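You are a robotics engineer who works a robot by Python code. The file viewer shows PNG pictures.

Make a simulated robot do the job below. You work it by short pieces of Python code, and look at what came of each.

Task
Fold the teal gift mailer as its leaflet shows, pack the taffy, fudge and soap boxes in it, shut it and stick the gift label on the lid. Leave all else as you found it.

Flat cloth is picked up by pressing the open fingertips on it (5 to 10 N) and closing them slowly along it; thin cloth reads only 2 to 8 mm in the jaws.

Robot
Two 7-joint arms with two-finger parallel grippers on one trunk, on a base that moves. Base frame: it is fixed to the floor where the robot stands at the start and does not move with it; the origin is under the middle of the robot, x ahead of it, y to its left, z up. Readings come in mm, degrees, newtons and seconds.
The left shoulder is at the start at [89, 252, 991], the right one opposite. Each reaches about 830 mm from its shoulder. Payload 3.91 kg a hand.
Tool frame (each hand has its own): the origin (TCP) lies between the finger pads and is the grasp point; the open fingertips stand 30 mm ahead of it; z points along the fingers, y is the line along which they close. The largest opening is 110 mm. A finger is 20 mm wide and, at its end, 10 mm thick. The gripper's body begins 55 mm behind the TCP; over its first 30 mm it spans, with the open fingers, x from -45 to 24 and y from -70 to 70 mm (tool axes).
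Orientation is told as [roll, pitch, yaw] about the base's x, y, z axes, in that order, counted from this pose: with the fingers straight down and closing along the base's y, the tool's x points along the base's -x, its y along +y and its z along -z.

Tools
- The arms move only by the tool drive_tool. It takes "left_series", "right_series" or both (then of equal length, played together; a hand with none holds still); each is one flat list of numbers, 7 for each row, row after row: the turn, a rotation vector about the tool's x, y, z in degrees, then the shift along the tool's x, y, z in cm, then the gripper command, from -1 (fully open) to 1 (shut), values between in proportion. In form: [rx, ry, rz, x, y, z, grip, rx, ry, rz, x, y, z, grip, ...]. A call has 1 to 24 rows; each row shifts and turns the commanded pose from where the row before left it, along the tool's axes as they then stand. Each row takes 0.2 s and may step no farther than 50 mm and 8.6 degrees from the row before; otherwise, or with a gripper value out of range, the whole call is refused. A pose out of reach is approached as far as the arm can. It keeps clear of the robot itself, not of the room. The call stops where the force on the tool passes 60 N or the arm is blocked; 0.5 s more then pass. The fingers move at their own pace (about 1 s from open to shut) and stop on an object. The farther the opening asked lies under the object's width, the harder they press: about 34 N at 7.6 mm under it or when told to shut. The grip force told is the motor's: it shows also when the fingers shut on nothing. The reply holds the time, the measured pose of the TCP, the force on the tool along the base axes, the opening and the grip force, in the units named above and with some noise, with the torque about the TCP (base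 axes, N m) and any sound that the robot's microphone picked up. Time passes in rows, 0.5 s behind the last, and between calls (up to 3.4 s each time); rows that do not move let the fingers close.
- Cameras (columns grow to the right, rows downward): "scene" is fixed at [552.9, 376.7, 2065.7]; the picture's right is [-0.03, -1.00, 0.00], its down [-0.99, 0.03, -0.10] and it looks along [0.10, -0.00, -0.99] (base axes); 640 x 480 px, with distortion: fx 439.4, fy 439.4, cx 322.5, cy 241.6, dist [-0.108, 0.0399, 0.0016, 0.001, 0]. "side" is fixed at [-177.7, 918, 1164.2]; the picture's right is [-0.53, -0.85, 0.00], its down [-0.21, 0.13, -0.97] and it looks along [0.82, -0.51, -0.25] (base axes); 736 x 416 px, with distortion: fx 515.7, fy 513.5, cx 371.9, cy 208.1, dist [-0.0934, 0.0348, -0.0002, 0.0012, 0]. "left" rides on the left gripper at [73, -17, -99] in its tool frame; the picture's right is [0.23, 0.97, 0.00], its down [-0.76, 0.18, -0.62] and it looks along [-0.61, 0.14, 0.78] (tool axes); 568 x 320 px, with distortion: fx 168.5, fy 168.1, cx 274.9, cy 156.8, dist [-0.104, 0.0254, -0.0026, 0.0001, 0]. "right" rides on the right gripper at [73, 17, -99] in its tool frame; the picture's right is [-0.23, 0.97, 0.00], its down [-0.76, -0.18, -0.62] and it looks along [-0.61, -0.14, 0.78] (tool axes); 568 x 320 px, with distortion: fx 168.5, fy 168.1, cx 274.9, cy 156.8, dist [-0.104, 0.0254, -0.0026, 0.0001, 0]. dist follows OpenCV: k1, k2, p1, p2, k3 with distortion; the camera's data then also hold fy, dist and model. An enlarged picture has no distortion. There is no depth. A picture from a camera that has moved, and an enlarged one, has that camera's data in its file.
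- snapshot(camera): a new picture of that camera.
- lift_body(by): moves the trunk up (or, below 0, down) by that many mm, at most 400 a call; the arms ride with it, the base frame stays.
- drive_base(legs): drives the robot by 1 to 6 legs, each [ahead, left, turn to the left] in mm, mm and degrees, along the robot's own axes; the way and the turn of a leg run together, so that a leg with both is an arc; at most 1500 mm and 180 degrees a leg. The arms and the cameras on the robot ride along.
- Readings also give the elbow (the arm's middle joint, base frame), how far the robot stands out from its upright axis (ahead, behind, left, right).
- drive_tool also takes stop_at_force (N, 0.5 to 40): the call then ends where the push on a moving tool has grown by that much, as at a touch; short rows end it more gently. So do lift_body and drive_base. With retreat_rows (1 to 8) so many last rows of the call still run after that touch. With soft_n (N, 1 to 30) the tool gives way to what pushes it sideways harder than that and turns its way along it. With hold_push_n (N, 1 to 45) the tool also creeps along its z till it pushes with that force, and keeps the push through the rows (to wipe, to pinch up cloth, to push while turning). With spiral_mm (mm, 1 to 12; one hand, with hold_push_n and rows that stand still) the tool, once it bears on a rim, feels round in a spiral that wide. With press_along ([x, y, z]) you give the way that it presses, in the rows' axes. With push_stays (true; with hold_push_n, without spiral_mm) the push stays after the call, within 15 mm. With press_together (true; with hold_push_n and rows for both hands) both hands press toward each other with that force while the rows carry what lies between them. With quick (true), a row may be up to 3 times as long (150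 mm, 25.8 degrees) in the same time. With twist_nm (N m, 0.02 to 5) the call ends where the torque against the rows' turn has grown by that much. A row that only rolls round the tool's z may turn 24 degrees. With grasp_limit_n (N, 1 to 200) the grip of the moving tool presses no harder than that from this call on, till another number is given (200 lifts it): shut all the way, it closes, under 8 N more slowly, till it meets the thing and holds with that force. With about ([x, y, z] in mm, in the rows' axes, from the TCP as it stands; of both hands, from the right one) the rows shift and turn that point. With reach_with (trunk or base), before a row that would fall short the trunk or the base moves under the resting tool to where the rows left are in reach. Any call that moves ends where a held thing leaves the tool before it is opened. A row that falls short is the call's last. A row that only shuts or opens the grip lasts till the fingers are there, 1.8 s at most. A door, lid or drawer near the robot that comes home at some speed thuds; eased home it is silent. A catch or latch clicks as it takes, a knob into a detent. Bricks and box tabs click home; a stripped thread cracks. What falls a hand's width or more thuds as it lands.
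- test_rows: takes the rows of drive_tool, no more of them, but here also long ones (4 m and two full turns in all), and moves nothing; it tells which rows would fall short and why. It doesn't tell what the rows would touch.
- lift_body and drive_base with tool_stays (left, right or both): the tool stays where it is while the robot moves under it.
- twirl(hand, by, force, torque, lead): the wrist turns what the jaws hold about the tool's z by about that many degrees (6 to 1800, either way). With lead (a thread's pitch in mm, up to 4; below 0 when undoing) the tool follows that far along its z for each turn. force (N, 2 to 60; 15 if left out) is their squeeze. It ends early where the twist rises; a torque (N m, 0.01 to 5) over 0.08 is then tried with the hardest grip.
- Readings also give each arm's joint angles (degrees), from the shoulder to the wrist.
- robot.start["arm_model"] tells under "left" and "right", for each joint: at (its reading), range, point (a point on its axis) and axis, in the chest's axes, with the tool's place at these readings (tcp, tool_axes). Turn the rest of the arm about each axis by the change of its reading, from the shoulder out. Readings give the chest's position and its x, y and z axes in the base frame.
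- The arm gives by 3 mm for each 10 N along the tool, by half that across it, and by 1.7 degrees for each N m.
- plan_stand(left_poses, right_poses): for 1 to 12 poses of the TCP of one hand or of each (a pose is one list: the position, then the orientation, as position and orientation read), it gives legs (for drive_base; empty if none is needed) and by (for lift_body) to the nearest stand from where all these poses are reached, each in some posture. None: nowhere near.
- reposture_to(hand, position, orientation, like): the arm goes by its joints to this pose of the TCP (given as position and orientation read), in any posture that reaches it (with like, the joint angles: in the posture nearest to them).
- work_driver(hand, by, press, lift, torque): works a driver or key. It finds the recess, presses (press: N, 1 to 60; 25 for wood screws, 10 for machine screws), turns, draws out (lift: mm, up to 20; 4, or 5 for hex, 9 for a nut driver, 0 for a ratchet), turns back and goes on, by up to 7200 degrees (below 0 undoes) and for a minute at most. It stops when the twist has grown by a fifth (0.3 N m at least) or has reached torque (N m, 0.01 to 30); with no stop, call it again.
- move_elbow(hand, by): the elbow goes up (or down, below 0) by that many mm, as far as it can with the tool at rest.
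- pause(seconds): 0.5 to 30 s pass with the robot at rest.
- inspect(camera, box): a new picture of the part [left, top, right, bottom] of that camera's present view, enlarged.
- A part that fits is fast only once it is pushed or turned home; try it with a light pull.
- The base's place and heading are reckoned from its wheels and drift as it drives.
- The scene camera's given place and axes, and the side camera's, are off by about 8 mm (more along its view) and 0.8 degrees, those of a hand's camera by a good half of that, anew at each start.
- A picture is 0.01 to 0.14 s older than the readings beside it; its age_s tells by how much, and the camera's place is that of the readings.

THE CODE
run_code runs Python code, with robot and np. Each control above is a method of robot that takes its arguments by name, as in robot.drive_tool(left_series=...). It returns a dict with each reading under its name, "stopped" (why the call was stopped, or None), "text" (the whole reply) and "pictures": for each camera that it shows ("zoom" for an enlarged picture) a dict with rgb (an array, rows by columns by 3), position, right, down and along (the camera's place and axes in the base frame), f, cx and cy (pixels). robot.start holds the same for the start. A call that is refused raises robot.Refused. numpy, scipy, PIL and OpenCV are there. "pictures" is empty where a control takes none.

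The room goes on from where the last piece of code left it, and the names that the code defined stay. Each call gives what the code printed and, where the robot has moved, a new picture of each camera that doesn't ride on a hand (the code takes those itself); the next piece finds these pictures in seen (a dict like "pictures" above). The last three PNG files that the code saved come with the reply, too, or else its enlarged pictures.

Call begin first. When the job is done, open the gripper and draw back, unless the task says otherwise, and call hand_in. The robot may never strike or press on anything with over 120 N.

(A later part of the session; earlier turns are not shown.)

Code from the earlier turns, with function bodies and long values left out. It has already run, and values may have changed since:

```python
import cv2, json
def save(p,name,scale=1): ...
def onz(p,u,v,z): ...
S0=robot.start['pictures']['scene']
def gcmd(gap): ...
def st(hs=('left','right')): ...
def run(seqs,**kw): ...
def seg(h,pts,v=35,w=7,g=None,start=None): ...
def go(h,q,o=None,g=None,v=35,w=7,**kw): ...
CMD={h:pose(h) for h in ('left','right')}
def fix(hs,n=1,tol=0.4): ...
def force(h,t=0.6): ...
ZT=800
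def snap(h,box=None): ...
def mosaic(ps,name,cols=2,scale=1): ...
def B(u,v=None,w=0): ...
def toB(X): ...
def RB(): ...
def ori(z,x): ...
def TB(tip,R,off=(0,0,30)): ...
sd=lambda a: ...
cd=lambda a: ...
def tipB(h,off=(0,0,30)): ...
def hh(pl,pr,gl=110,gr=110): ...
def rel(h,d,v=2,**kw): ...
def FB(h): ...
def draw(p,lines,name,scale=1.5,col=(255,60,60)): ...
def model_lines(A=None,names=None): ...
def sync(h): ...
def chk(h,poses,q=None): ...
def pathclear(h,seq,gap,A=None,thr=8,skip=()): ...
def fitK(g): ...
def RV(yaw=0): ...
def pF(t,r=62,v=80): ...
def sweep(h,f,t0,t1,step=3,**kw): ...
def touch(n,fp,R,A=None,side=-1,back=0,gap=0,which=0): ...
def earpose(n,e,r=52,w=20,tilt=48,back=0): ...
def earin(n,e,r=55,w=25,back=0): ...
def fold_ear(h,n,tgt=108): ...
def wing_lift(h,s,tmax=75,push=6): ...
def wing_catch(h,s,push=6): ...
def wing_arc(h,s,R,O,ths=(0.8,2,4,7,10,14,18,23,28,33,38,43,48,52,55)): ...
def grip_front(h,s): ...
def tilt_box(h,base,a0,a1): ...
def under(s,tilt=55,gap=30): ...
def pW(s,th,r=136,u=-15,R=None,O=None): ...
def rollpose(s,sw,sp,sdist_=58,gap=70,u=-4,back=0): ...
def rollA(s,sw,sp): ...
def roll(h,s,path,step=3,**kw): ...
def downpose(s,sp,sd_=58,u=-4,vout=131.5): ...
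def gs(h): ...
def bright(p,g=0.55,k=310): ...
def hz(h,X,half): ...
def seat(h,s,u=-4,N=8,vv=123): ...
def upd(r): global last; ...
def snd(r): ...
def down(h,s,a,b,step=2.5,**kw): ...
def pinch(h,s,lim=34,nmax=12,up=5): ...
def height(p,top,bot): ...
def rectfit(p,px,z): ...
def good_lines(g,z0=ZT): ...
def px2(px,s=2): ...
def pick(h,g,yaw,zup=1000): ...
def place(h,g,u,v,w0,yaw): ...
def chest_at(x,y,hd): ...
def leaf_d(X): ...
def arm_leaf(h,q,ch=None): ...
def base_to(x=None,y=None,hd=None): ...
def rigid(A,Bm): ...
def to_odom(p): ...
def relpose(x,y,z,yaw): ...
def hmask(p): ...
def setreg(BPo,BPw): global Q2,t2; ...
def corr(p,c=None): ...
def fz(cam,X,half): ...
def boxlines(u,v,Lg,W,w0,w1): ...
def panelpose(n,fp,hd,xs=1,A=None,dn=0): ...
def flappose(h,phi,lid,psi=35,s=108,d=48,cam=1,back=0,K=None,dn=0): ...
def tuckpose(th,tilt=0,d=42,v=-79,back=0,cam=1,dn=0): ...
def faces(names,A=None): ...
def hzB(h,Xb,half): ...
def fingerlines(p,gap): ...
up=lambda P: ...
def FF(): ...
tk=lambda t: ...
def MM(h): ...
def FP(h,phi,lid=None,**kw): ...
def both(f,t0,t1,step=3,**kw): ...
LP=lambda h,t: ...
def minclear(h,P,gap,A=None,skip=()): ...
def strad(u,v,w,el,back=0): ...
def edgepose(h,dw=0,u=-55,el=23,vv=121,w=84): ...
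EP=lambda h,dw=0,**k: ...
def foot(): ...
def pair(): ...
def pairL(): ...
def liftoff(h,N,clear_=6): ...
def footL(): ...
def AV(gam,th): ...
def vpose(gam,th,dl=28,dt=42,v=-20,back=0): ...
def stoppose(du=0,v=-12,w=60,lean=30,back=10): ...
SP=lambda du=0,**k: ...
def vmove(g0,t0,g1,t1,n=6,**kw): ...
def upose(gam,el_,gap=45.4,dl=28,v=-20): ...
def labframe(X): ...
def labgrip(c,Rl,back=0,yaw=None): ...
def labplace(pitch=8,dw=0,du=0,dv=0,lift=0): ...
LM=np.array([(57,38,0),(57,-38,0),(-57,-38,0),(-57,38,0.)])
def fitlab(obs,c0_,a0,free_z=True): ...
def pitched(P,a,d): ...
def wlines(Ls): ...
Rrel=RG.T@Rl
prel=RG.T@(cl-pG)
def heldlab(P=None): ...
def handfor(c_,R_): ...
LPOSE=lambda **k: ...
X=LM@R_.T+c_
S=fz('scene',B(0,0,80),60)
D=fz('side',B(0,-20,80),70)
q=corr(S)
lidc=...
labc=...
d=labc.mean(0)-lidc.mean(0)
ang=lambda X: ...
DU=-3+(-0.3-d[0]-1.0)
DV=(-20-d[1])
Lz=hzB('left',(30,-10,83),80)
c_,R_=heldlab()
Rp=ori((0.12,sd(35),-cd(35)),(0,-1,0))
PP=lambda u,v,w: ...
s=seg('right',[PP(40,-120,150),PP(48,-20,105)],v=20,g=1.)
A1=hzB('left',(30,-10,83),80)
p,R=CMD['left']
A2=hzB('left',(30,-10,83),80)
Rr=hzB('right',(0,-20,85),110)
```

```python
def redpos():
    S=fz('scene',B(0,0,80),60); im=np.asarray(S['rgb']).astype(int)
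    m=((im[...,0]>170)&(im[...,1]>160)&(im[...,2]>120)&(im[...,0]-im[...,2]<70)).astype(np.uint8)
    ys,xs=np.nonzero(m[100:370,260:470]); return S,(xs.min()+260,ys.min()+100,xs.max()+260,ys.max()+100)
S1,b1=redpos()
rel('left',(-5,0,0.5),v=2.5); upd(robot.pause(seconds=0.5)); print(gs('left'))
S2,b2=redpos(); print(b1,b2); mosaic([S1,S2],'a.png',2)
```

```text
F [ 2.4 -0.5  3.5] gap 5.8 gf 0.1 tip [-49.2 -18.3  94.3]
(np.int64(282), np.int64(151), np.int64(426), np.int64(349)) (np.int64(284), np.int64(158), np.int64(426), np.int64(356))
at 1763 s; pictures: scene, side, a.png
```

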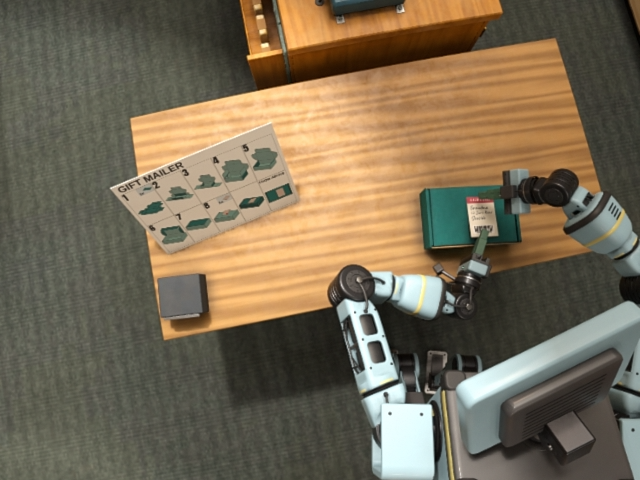

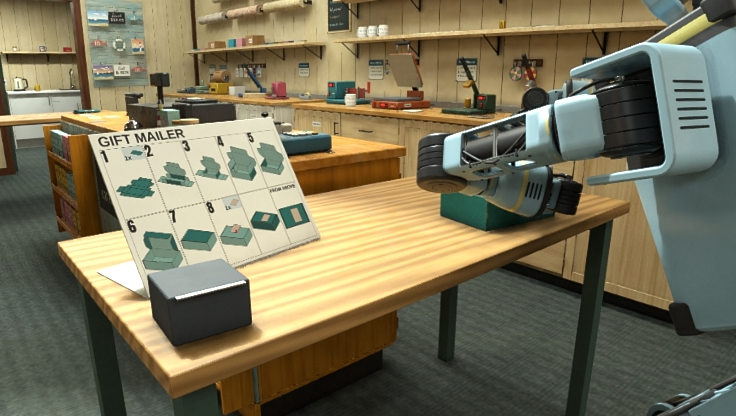

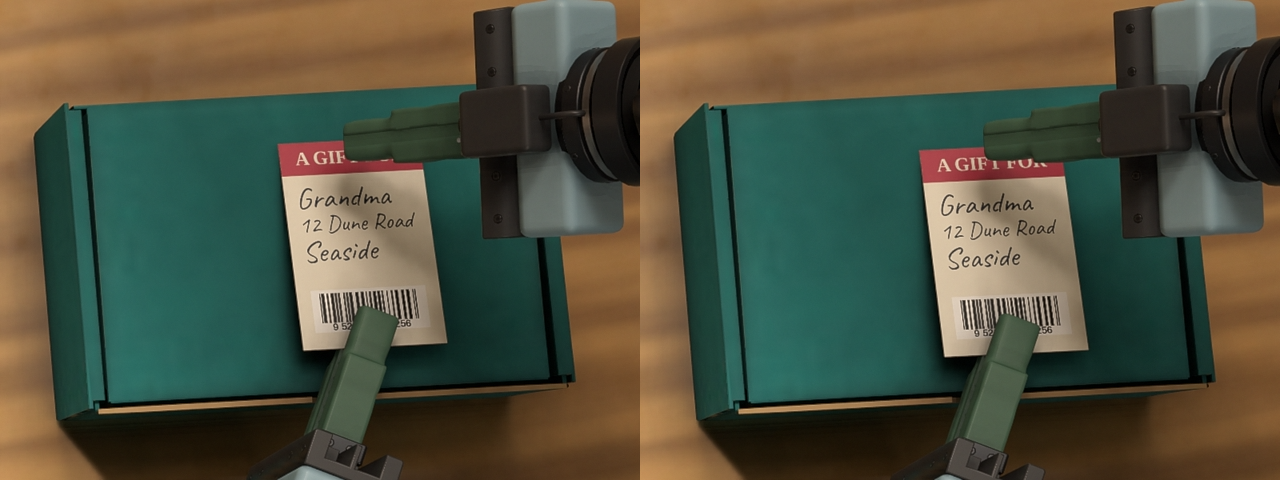

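```python
rel('left',(0,0,2.5),v=1.5); rel('left',(7,-0.5,0),v=2); print(force('left'),gs('left'))
S=fz('scene',B(0,0,80),60); save(S,'b.png',1.6)
```

```text
[-0.2  0.1  0.3] F [-0.2  0.1  0.3] gap 6.0 gf 0.0 tip [-42.1 -18.4  94.8]
at 1766 s; pictures: scene, side, b.png
```

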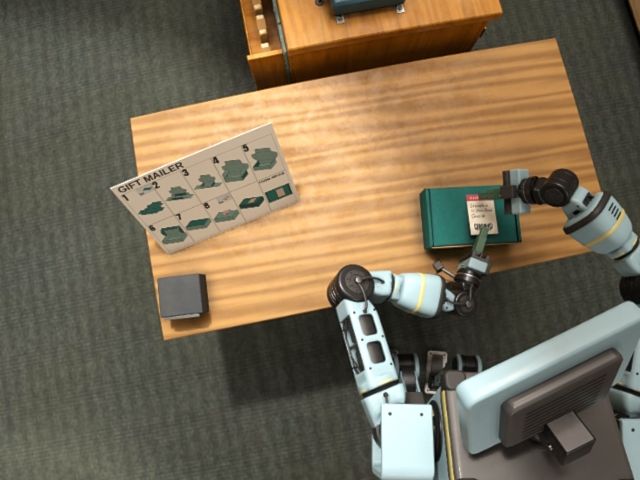

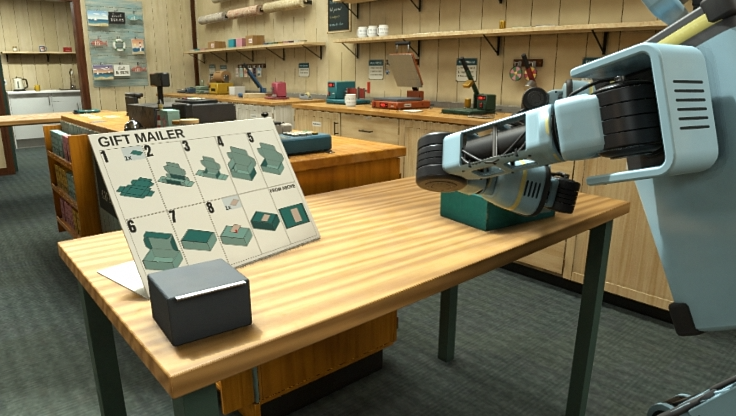

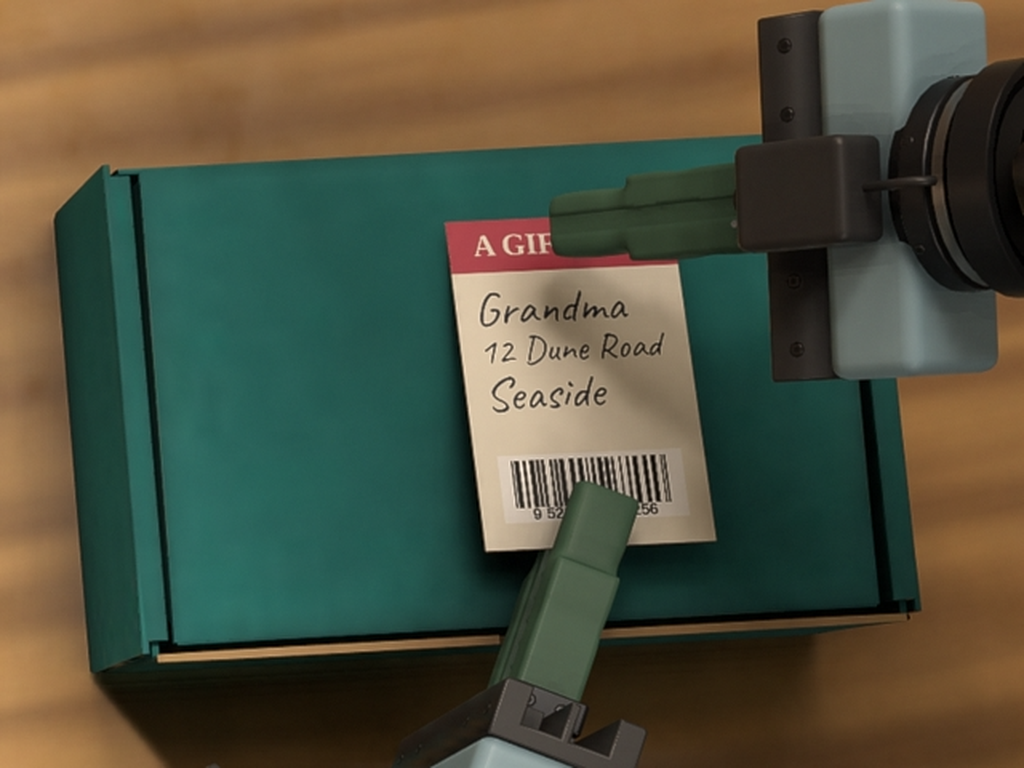

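```python
q=corr(S); print(np.round([toB(onz(q,*px2([p_],1.6)[0],ZT+w)) for p_,w in[((444,222),81),((717,541),94),((485,551),94)]],1))
go('right',*PP(53,-21,88),v=4); fix('right'); F0=force('right',1.0)
for k in range(16):
    rel('right',(0,0,-0.8),v=0.8); F=force('right',0.6)
    if F[2]-F0[2]>1.6: break
print(k,F,np.round(tipB('right',(10,0,30)),1))
A1=hzB('left',(30,-10,83),80)
rel('left',(-8,0,0),v=2); print(gs('left'),FB('right'))
S=fz('scene',B(0,0,80),60); save(S,'b.png',1.6); save(bright(A1),'a.png',1.6)
```

```text
[[ 57.8  16.6  81. ]
 [-56.2 -59.3  94. ]
 [-55.3  17.4  94. ]]
4 [ 0.5 -0.8  2.2] [ 54.  -21.6  84.4]
F [0.3 1.4 0.1] gap 6.0 gf 0.0 tip [-50. -20.  96.] [-0.4  0.5  0.3]
at 1776 s; pictures: scene, side, b.png, a.png
```

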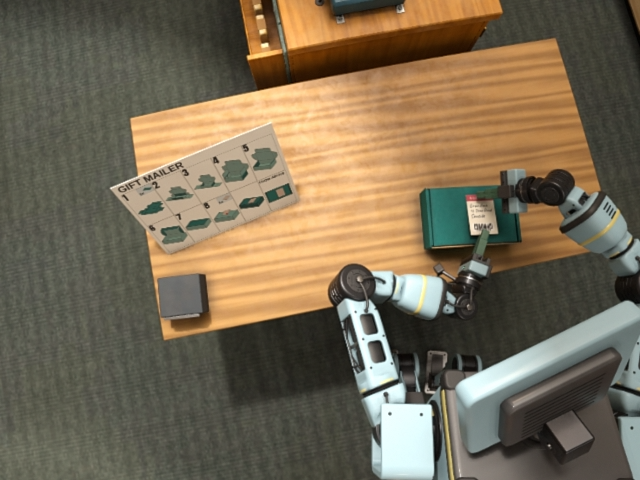

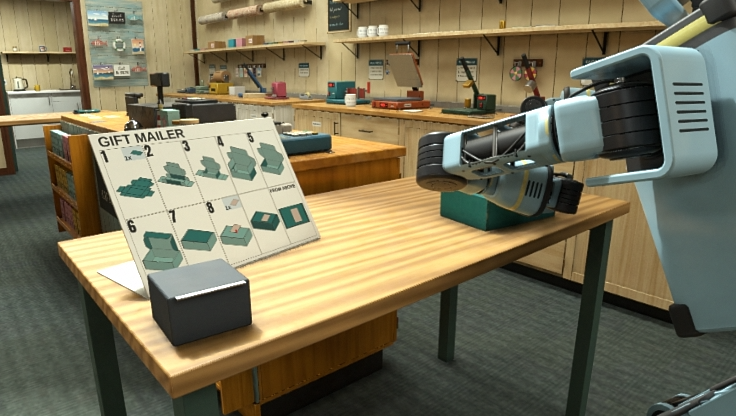

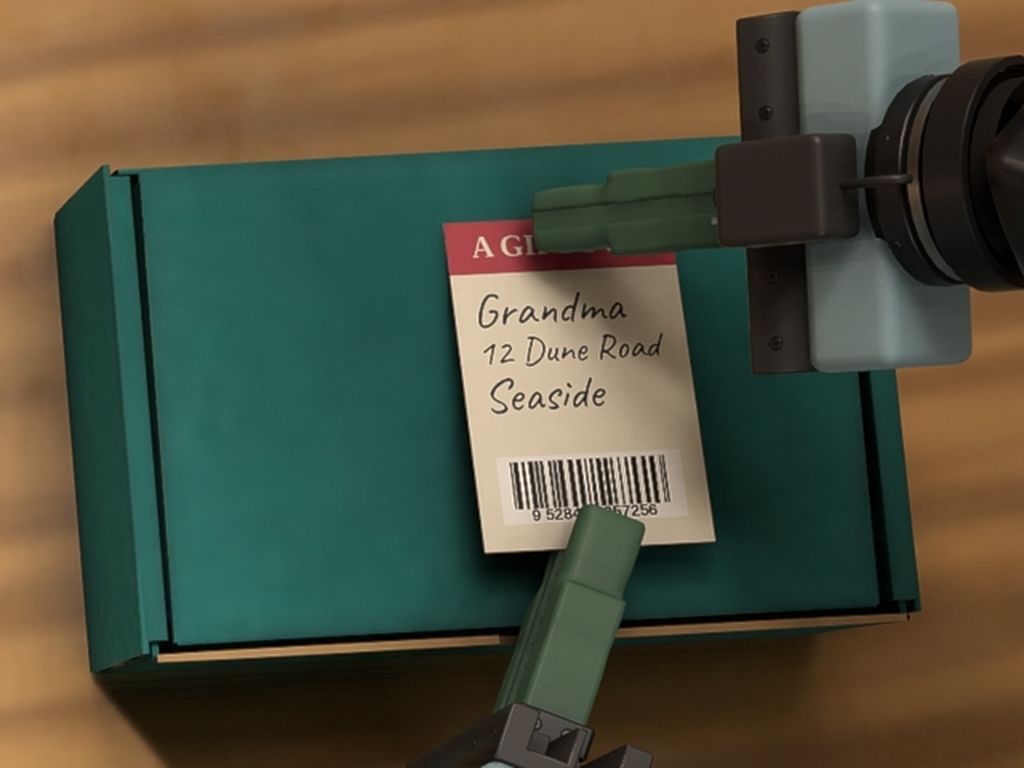

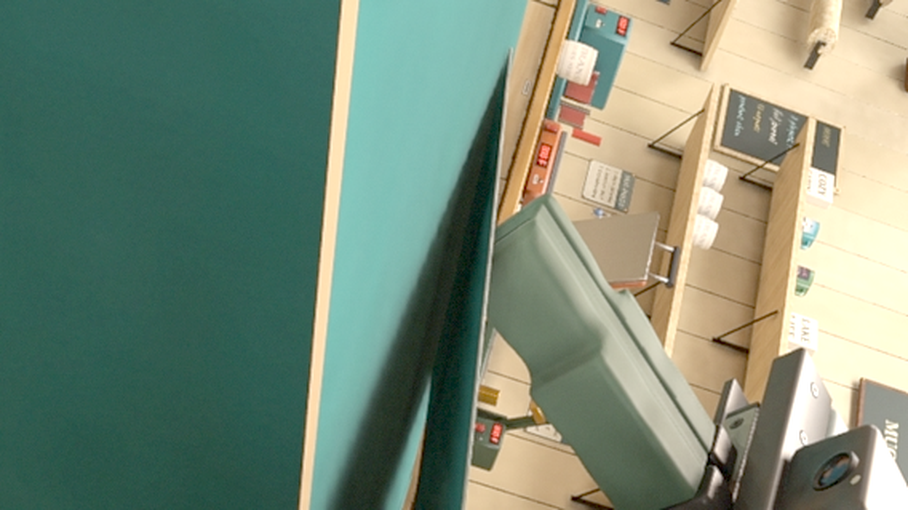

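```python
rel('right',(0,0,-0.4),v=0.4)
rel('left',(-16,0,0),v=2); print(gs('left'),FB('right')); rel('left',(-25,5,12),v=8)
A1=hzB('left',(0,-10,83),90)
S=fz('scene',B(0,0,80),60); save(S,'b.png',1.6); save(bright(A1),'a.png',1.6)
Rr=hzB('right',(0,-20,85),110); save(bright(Rr),'c.png',1.6)
```

```text
F [-0.3  0.   0.9] gap 6.0 gf 0.0 tip [-65.5 -18.9  96.4] [0.7 0.6 0.5]
at 1779 s; pictures: scene, side, b.png, a.png, c.png
```

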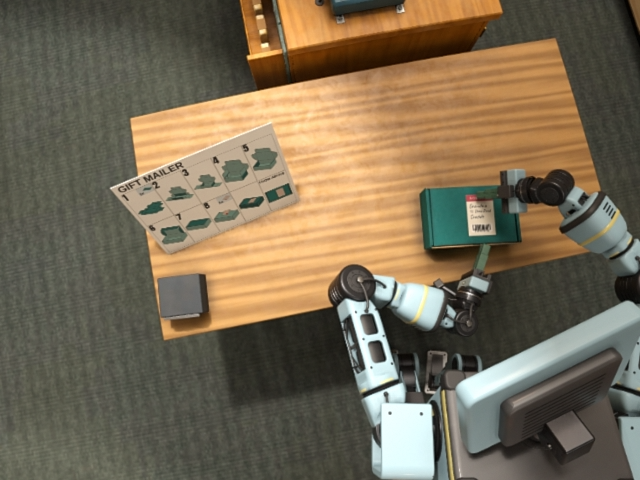

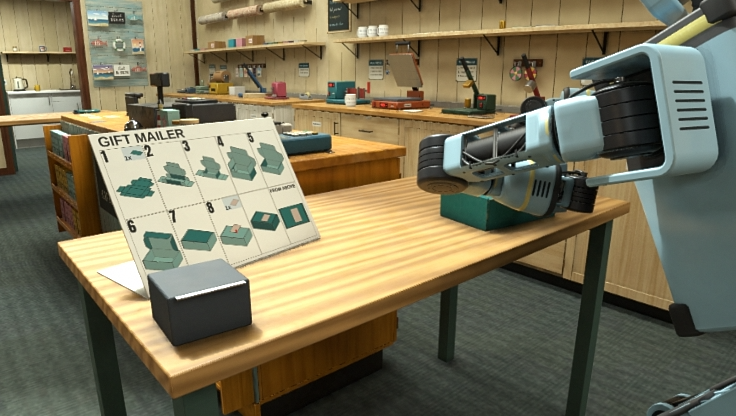

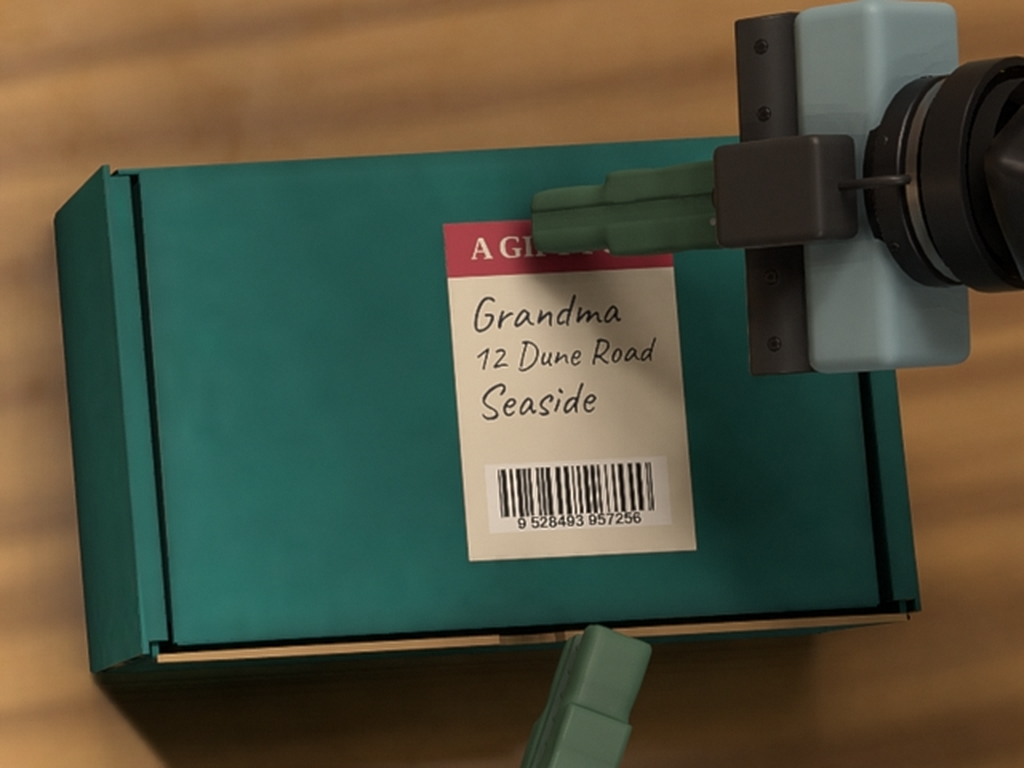

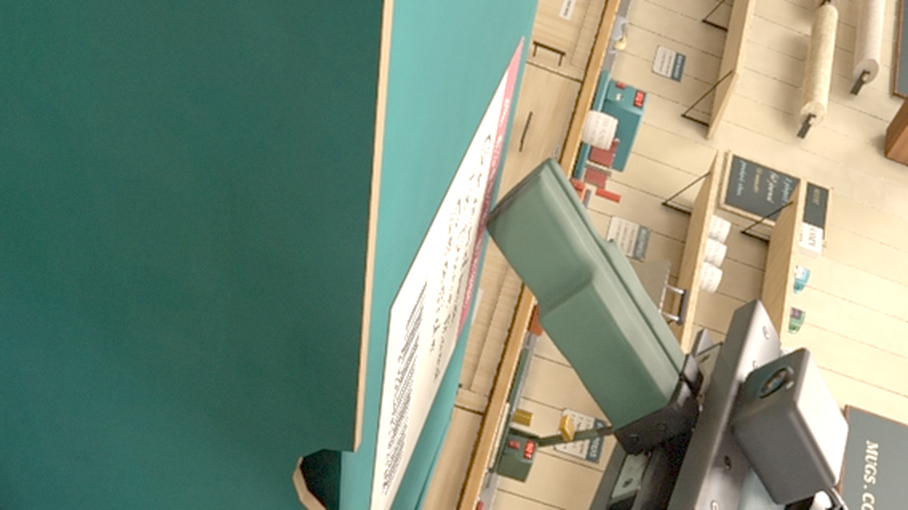

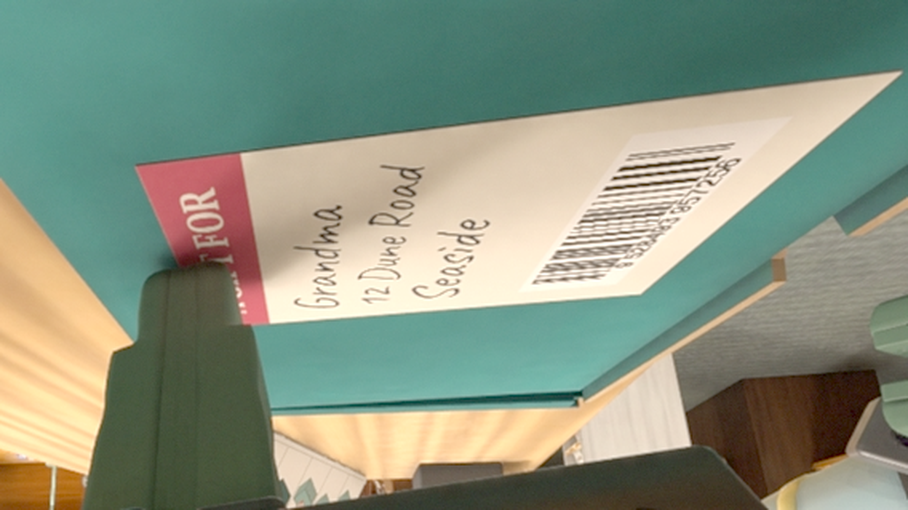

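```python
p,R=CMD['left']; go('left',p+RB()@np.array([5,150,60.]),v=25); st(['left'])
def presslab(u,v,N=10):
    w=81.3+(u-55)*0.027
    go('right',*PP(u,v,w+12),v=15); fix('right')
    go('right',*PP(u,v,w+3.5),v=4)
    for k in range(14):
        r=rel('right',(0,0,-1.3),v=1.3); F=FB('right')
        if F[2]>N-1: break
    F=force('right',1.5); print((u,v),F,np.round(tipB('right',(10,0,30)),1))
    go('right',*PP(u,v,w+12),v=5)
rel('right',(0,0,10),v=4)
presslab(0,-20,12)
for u,v in[(42,-20),(42,8),(42,-48),(0,-48)]: presslab(u,v)
S=fz('scene',B(0,0,80),60); save(S,'b.png',1.4)
```

```text
NOTE {'left hand out of reach, approached as far as the arm can': 'row 7 (row 7: joint 4 at its end (1 is at the shoulder); short by 21.0 mm and 0.0 degrees)'}
left p [624.4  46.4 962.9] o [  84.6   -3.  -113.2] F [0.3 0.8 0.1] gap 6.0 gf 0.1 J [ 110   50 -112  144  -25  -77   14]
(0, -20) [ 0.3 -2.7 12.4] [  1.4 -21.5  79.9]
(42, -20) [-0.5 -0.4 10. ] [ 41.4 -19.4  80.6]
(42, 8) [ 0.4 -0.9  9.1] [41.5  8.3 80.9]
(42, -48) [-0.3 -0.5  9.9] [ 41.3 -50.1  81.7]
(0, -48) [-1.9 -2.4  9.6] [ -1.  -49.9  79.3]
at 1822 s; pictures: scene, side, b.png
```

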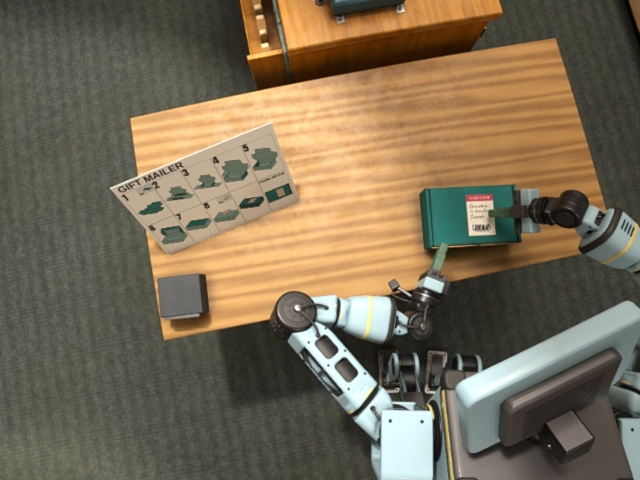

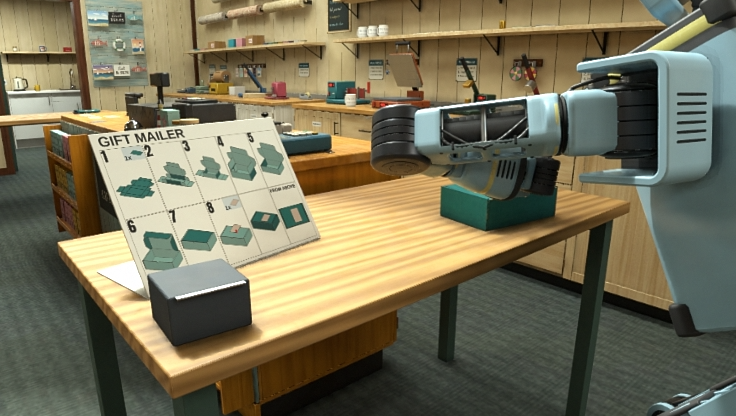

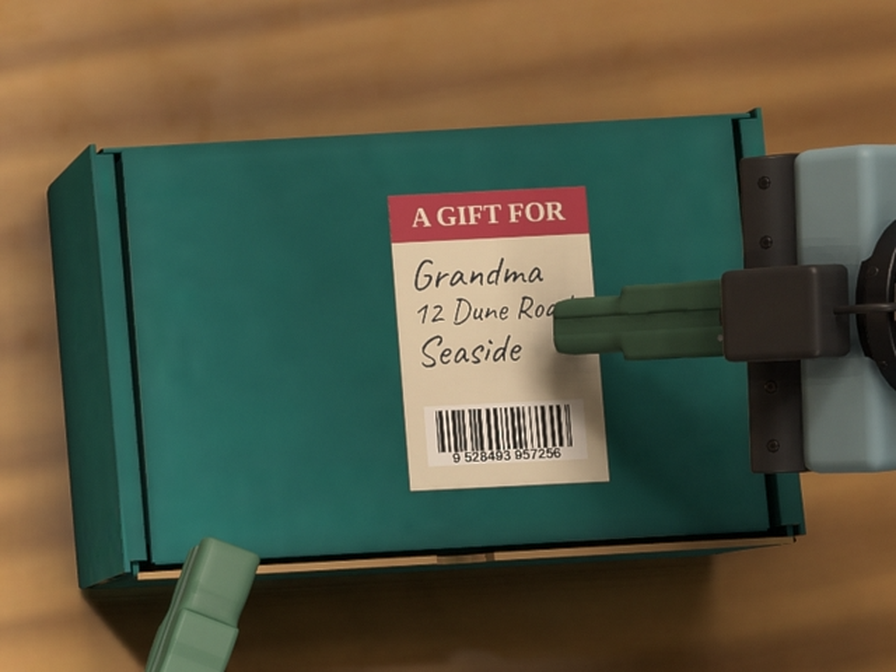

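```python
sync('left'); p,R=CMD['left']
W=[(p+[50,40,25],R),TB((10,250,190),ori((0.6,-0.3,-0.75),(0,1,0))),TB((-20,300,190),RV(-60))]
s=seg('left',W,v=20,w=6,g=-1); print(pathclear('left',s,110,thr=20)); chk('left',s[::4]+[s[-1]])
run({'left':s}); st(['left'])
for u,v in[(-42,-48),(-42,-20),(-42,8),(0,8)]: presslab(u,v)
S=fz('scene',B(0,0,80),60); save(S,'b.png',1.4)
```

```text
[]
left [636.  58. 969.] [ 114.   53. -114.  143.  -24.  -73.   16.] 1.2 elbow [ 476.  430. 1071.]
left [680. 100. 991.] [ 123.   61. -112.  139.   -9.  -58.   14.] 0.0 elbow [ 441.  463. 1104.]
left [ 706.  146. 1003.] [ 138.   66. -112.  132.   39.  -48.   -7.] 0.0 elbow [ 414.  478. 1147.]
left [ 724.  185. 1013.] [ 143.   63. -107.  118.   77.  -58.  -27.] 0.0 elbow [ 422.  469. 1166.]
left [ 719.  201. 1016.] [ 145.   57. -108.  109.   91.  -73.  -21.] 0.0 elbow [ 444.  447. 1186.]
left [ 713.  218. 1019.] [ 146.   51. -109.   96.  104.  -87.  -15.] 0.0 elbow [ 467.  422. 1199.]
left [ 712.  222. 1020.] [ 145.   49. -109.   93.  107.  -90.  -14.] 0.0 elbow [ 472.  416. 1200.]
left p [ 711.4  222.8 1018.7] o [ -0.1   0.  -57.9] F [-0.6  0.1 -0.1] gap 110.0 gf 0.0 J [ 148   49 -113   93  108  -88  -14]
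(-42, -48) [-1.2 -0.8  9.7] [-42.5 -47.8  78.7]
(-42, -20) [-0.7  0.4 11.4] [-39.9 -19.5  77.9]
(-42, 8) [-1.2  0.5  9.5] [-42.8   6.6  79. ]
(0, 8) [-1.1 -0.6 10.9] [ 0.6  7.6 80.2]
at 1862 s; pictures: scene, side, b.png
```

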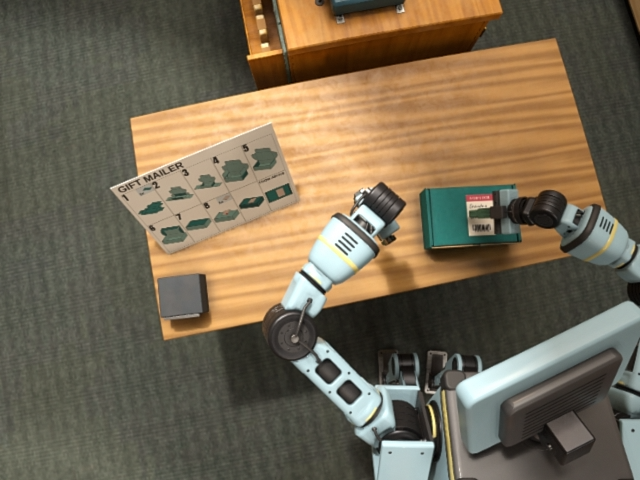

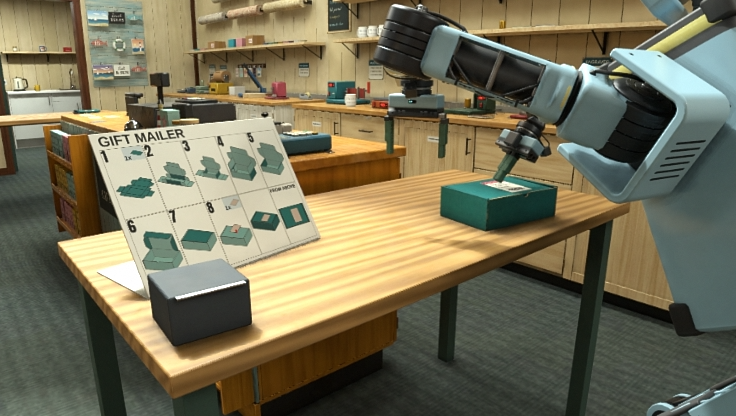

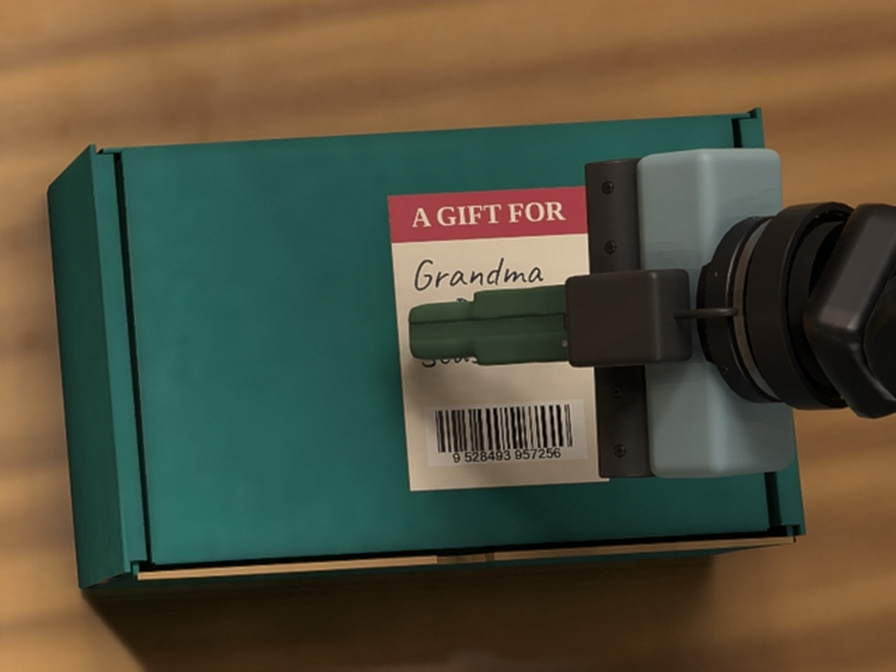

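```python
go('right',*PP(-35,-42,91),v=15); fix('right'); S1=fz('scene',B(0,0,80),60)
go('right',*PP(-35,-42,82.5),v=4); F0=force('right',0.8)
for k in range(12):
    rel('right',(0,0,-0.8),v=0.8); F=force('right',0.6)
    if F[2]-F0[2]>2.2: break
print(F)
rel('right',(0,-3,0),v=1); print(force('right',0.5)); rel('right',(0,-3,0),v=1); print(force('right',0.5),np.round(tipB('right',(10,0,30)),1))
rel('right',(0,0,10),v=4); go('right',*PP(-35,-42,91),v=6); fix('right')
S2=fz('scene',B(0,0,80),60)
g1,g2=[cv2.cvtColor(np.asarray(x['rgb']),cv2.COLOR_RGB2GRAY).astype(np.float32) for x in(S1,S2)]
def shift(box):
    l,t,r_,b_=box; w=cv2.createHanningWindow((r_-l,b_-t),cv2.CV_32F); return np.round(cv2.phaseCorrelate(g1[t:b_,l:r_].copy(),g2[t:b_,l:r_].copy(),w)[0],2)
print('label',shift((265,125,385,245)),'box',shift((20,80,140,200)),shift((30,340,150,440)))
mosaic([S1,S2],'a.png',2)
```

```text
[-0.5  1.1  2. ]
[0.  2.2 3.2]
[0.7 2.7 4.1] [-35.8 -48.8  77.7]
label [2.  0.3] box [1.9 0.9] [2.3 0.9]
at 1877 s; pictures: scene, side, a.png
```

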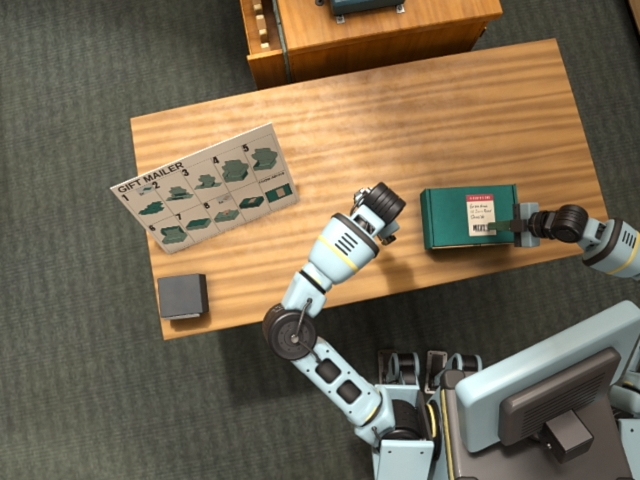

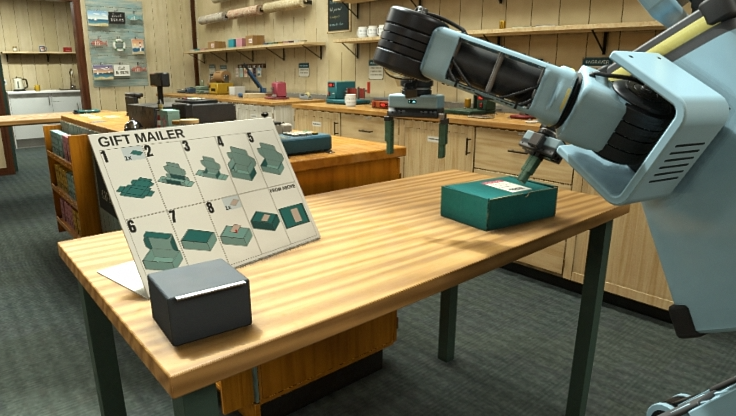

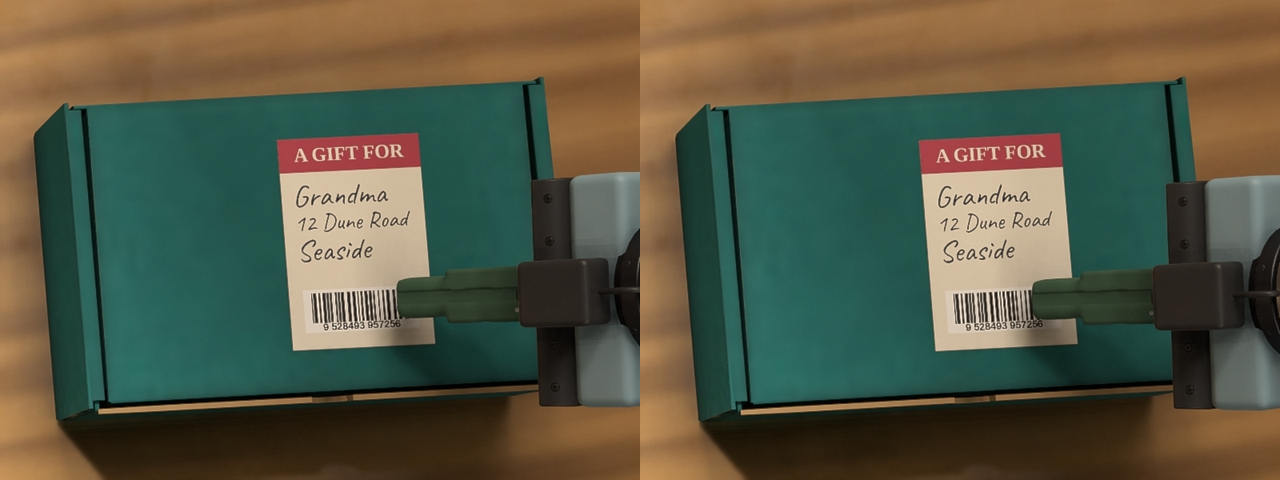

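```python
go('right',*PP(-35,-60,130),v=12); go('right',*TB((-40,-240,190),RV(45)),v=25,g=-1); 
Rz=hzB('right',(0,0,60),110)
r=upd(robot.drive_base(legs=[[-200.,0.,0.]])); sync('left'); sync('right'); print(r['stopped']); upd(robot.pause(seconds=25)); st()
S=snap('scene'); D=snap('side')
mosaic([S0,S],'a.png',2)
Sz=snap('scene',[410,165,540,263]); Dz=snap('side',[425,160,575,245]); mosaic([bright(Sz),bright(Dz)],'b.png',2)
save(bright(Rz),'c.png',1.6)
g1,g2=[cv2.cvtColor(np.asarray(x['rgb']),cv2.COLOR_RGB2GRAY).astype(np.float32) for x in(S0,S)]
print('leaflet shift px',shift((130,130,290,250)))
```

```text
None
left p [ 511.9  236.  1017.8] o [ -0.1  -0.1 -58. ] F [-0.3 -0.8 -0.3] gap 110.0 gf 0.0 J [ 148   49 -114   93  109  -87  -14]
right p [ 510.1 -302.6 1017.5] o [-0.2 -0.1 46.9] F [-0.2  0.3 -0.2] gap 109.5 gf 0.2 J [ 142   37 -107   86  108  -88   -5]
leaflet shift px [-0.  0.]
at 1908 s; pictures: scene, side, a.png, b.png, c.png
```

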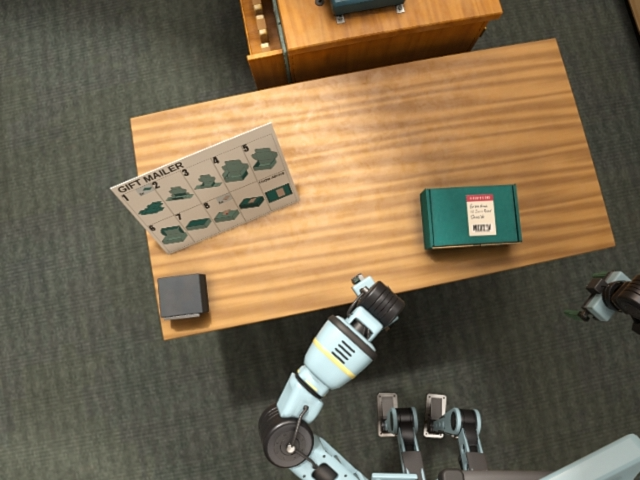

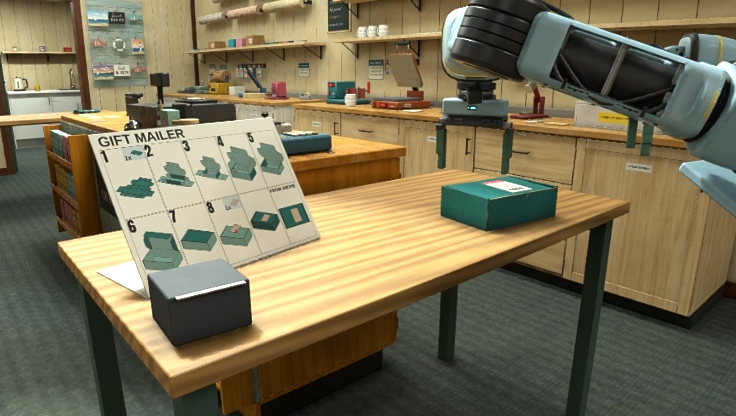

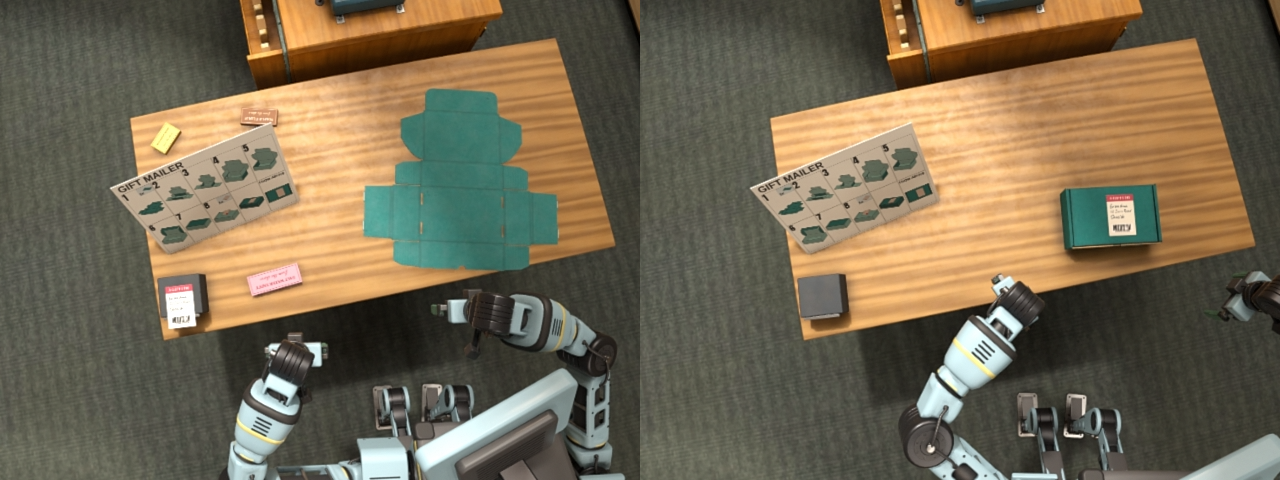

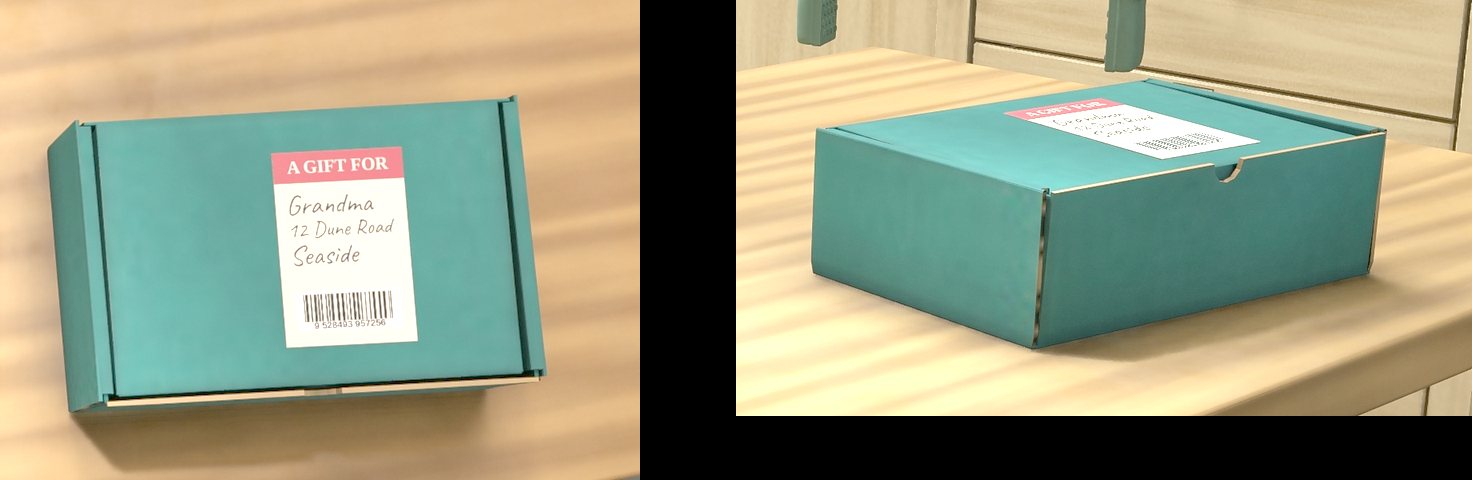

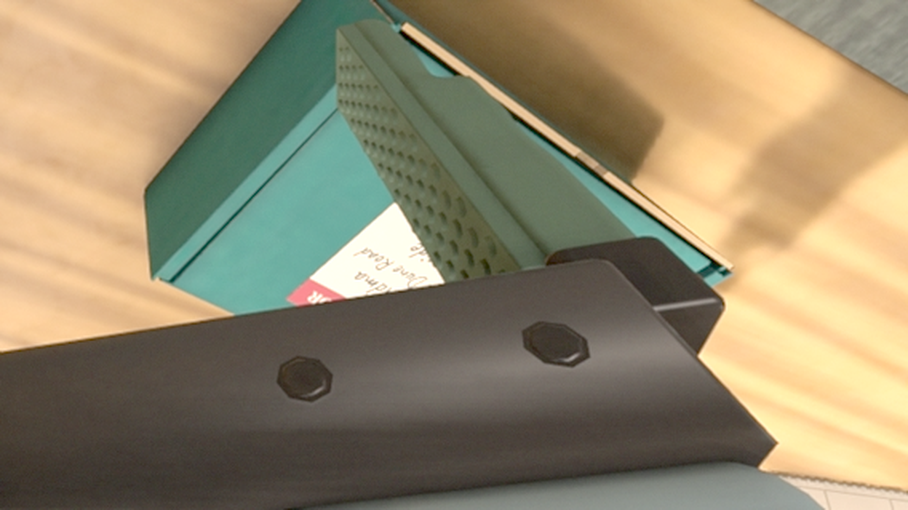

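Request:
hand_in()

```text
Handed in.
```

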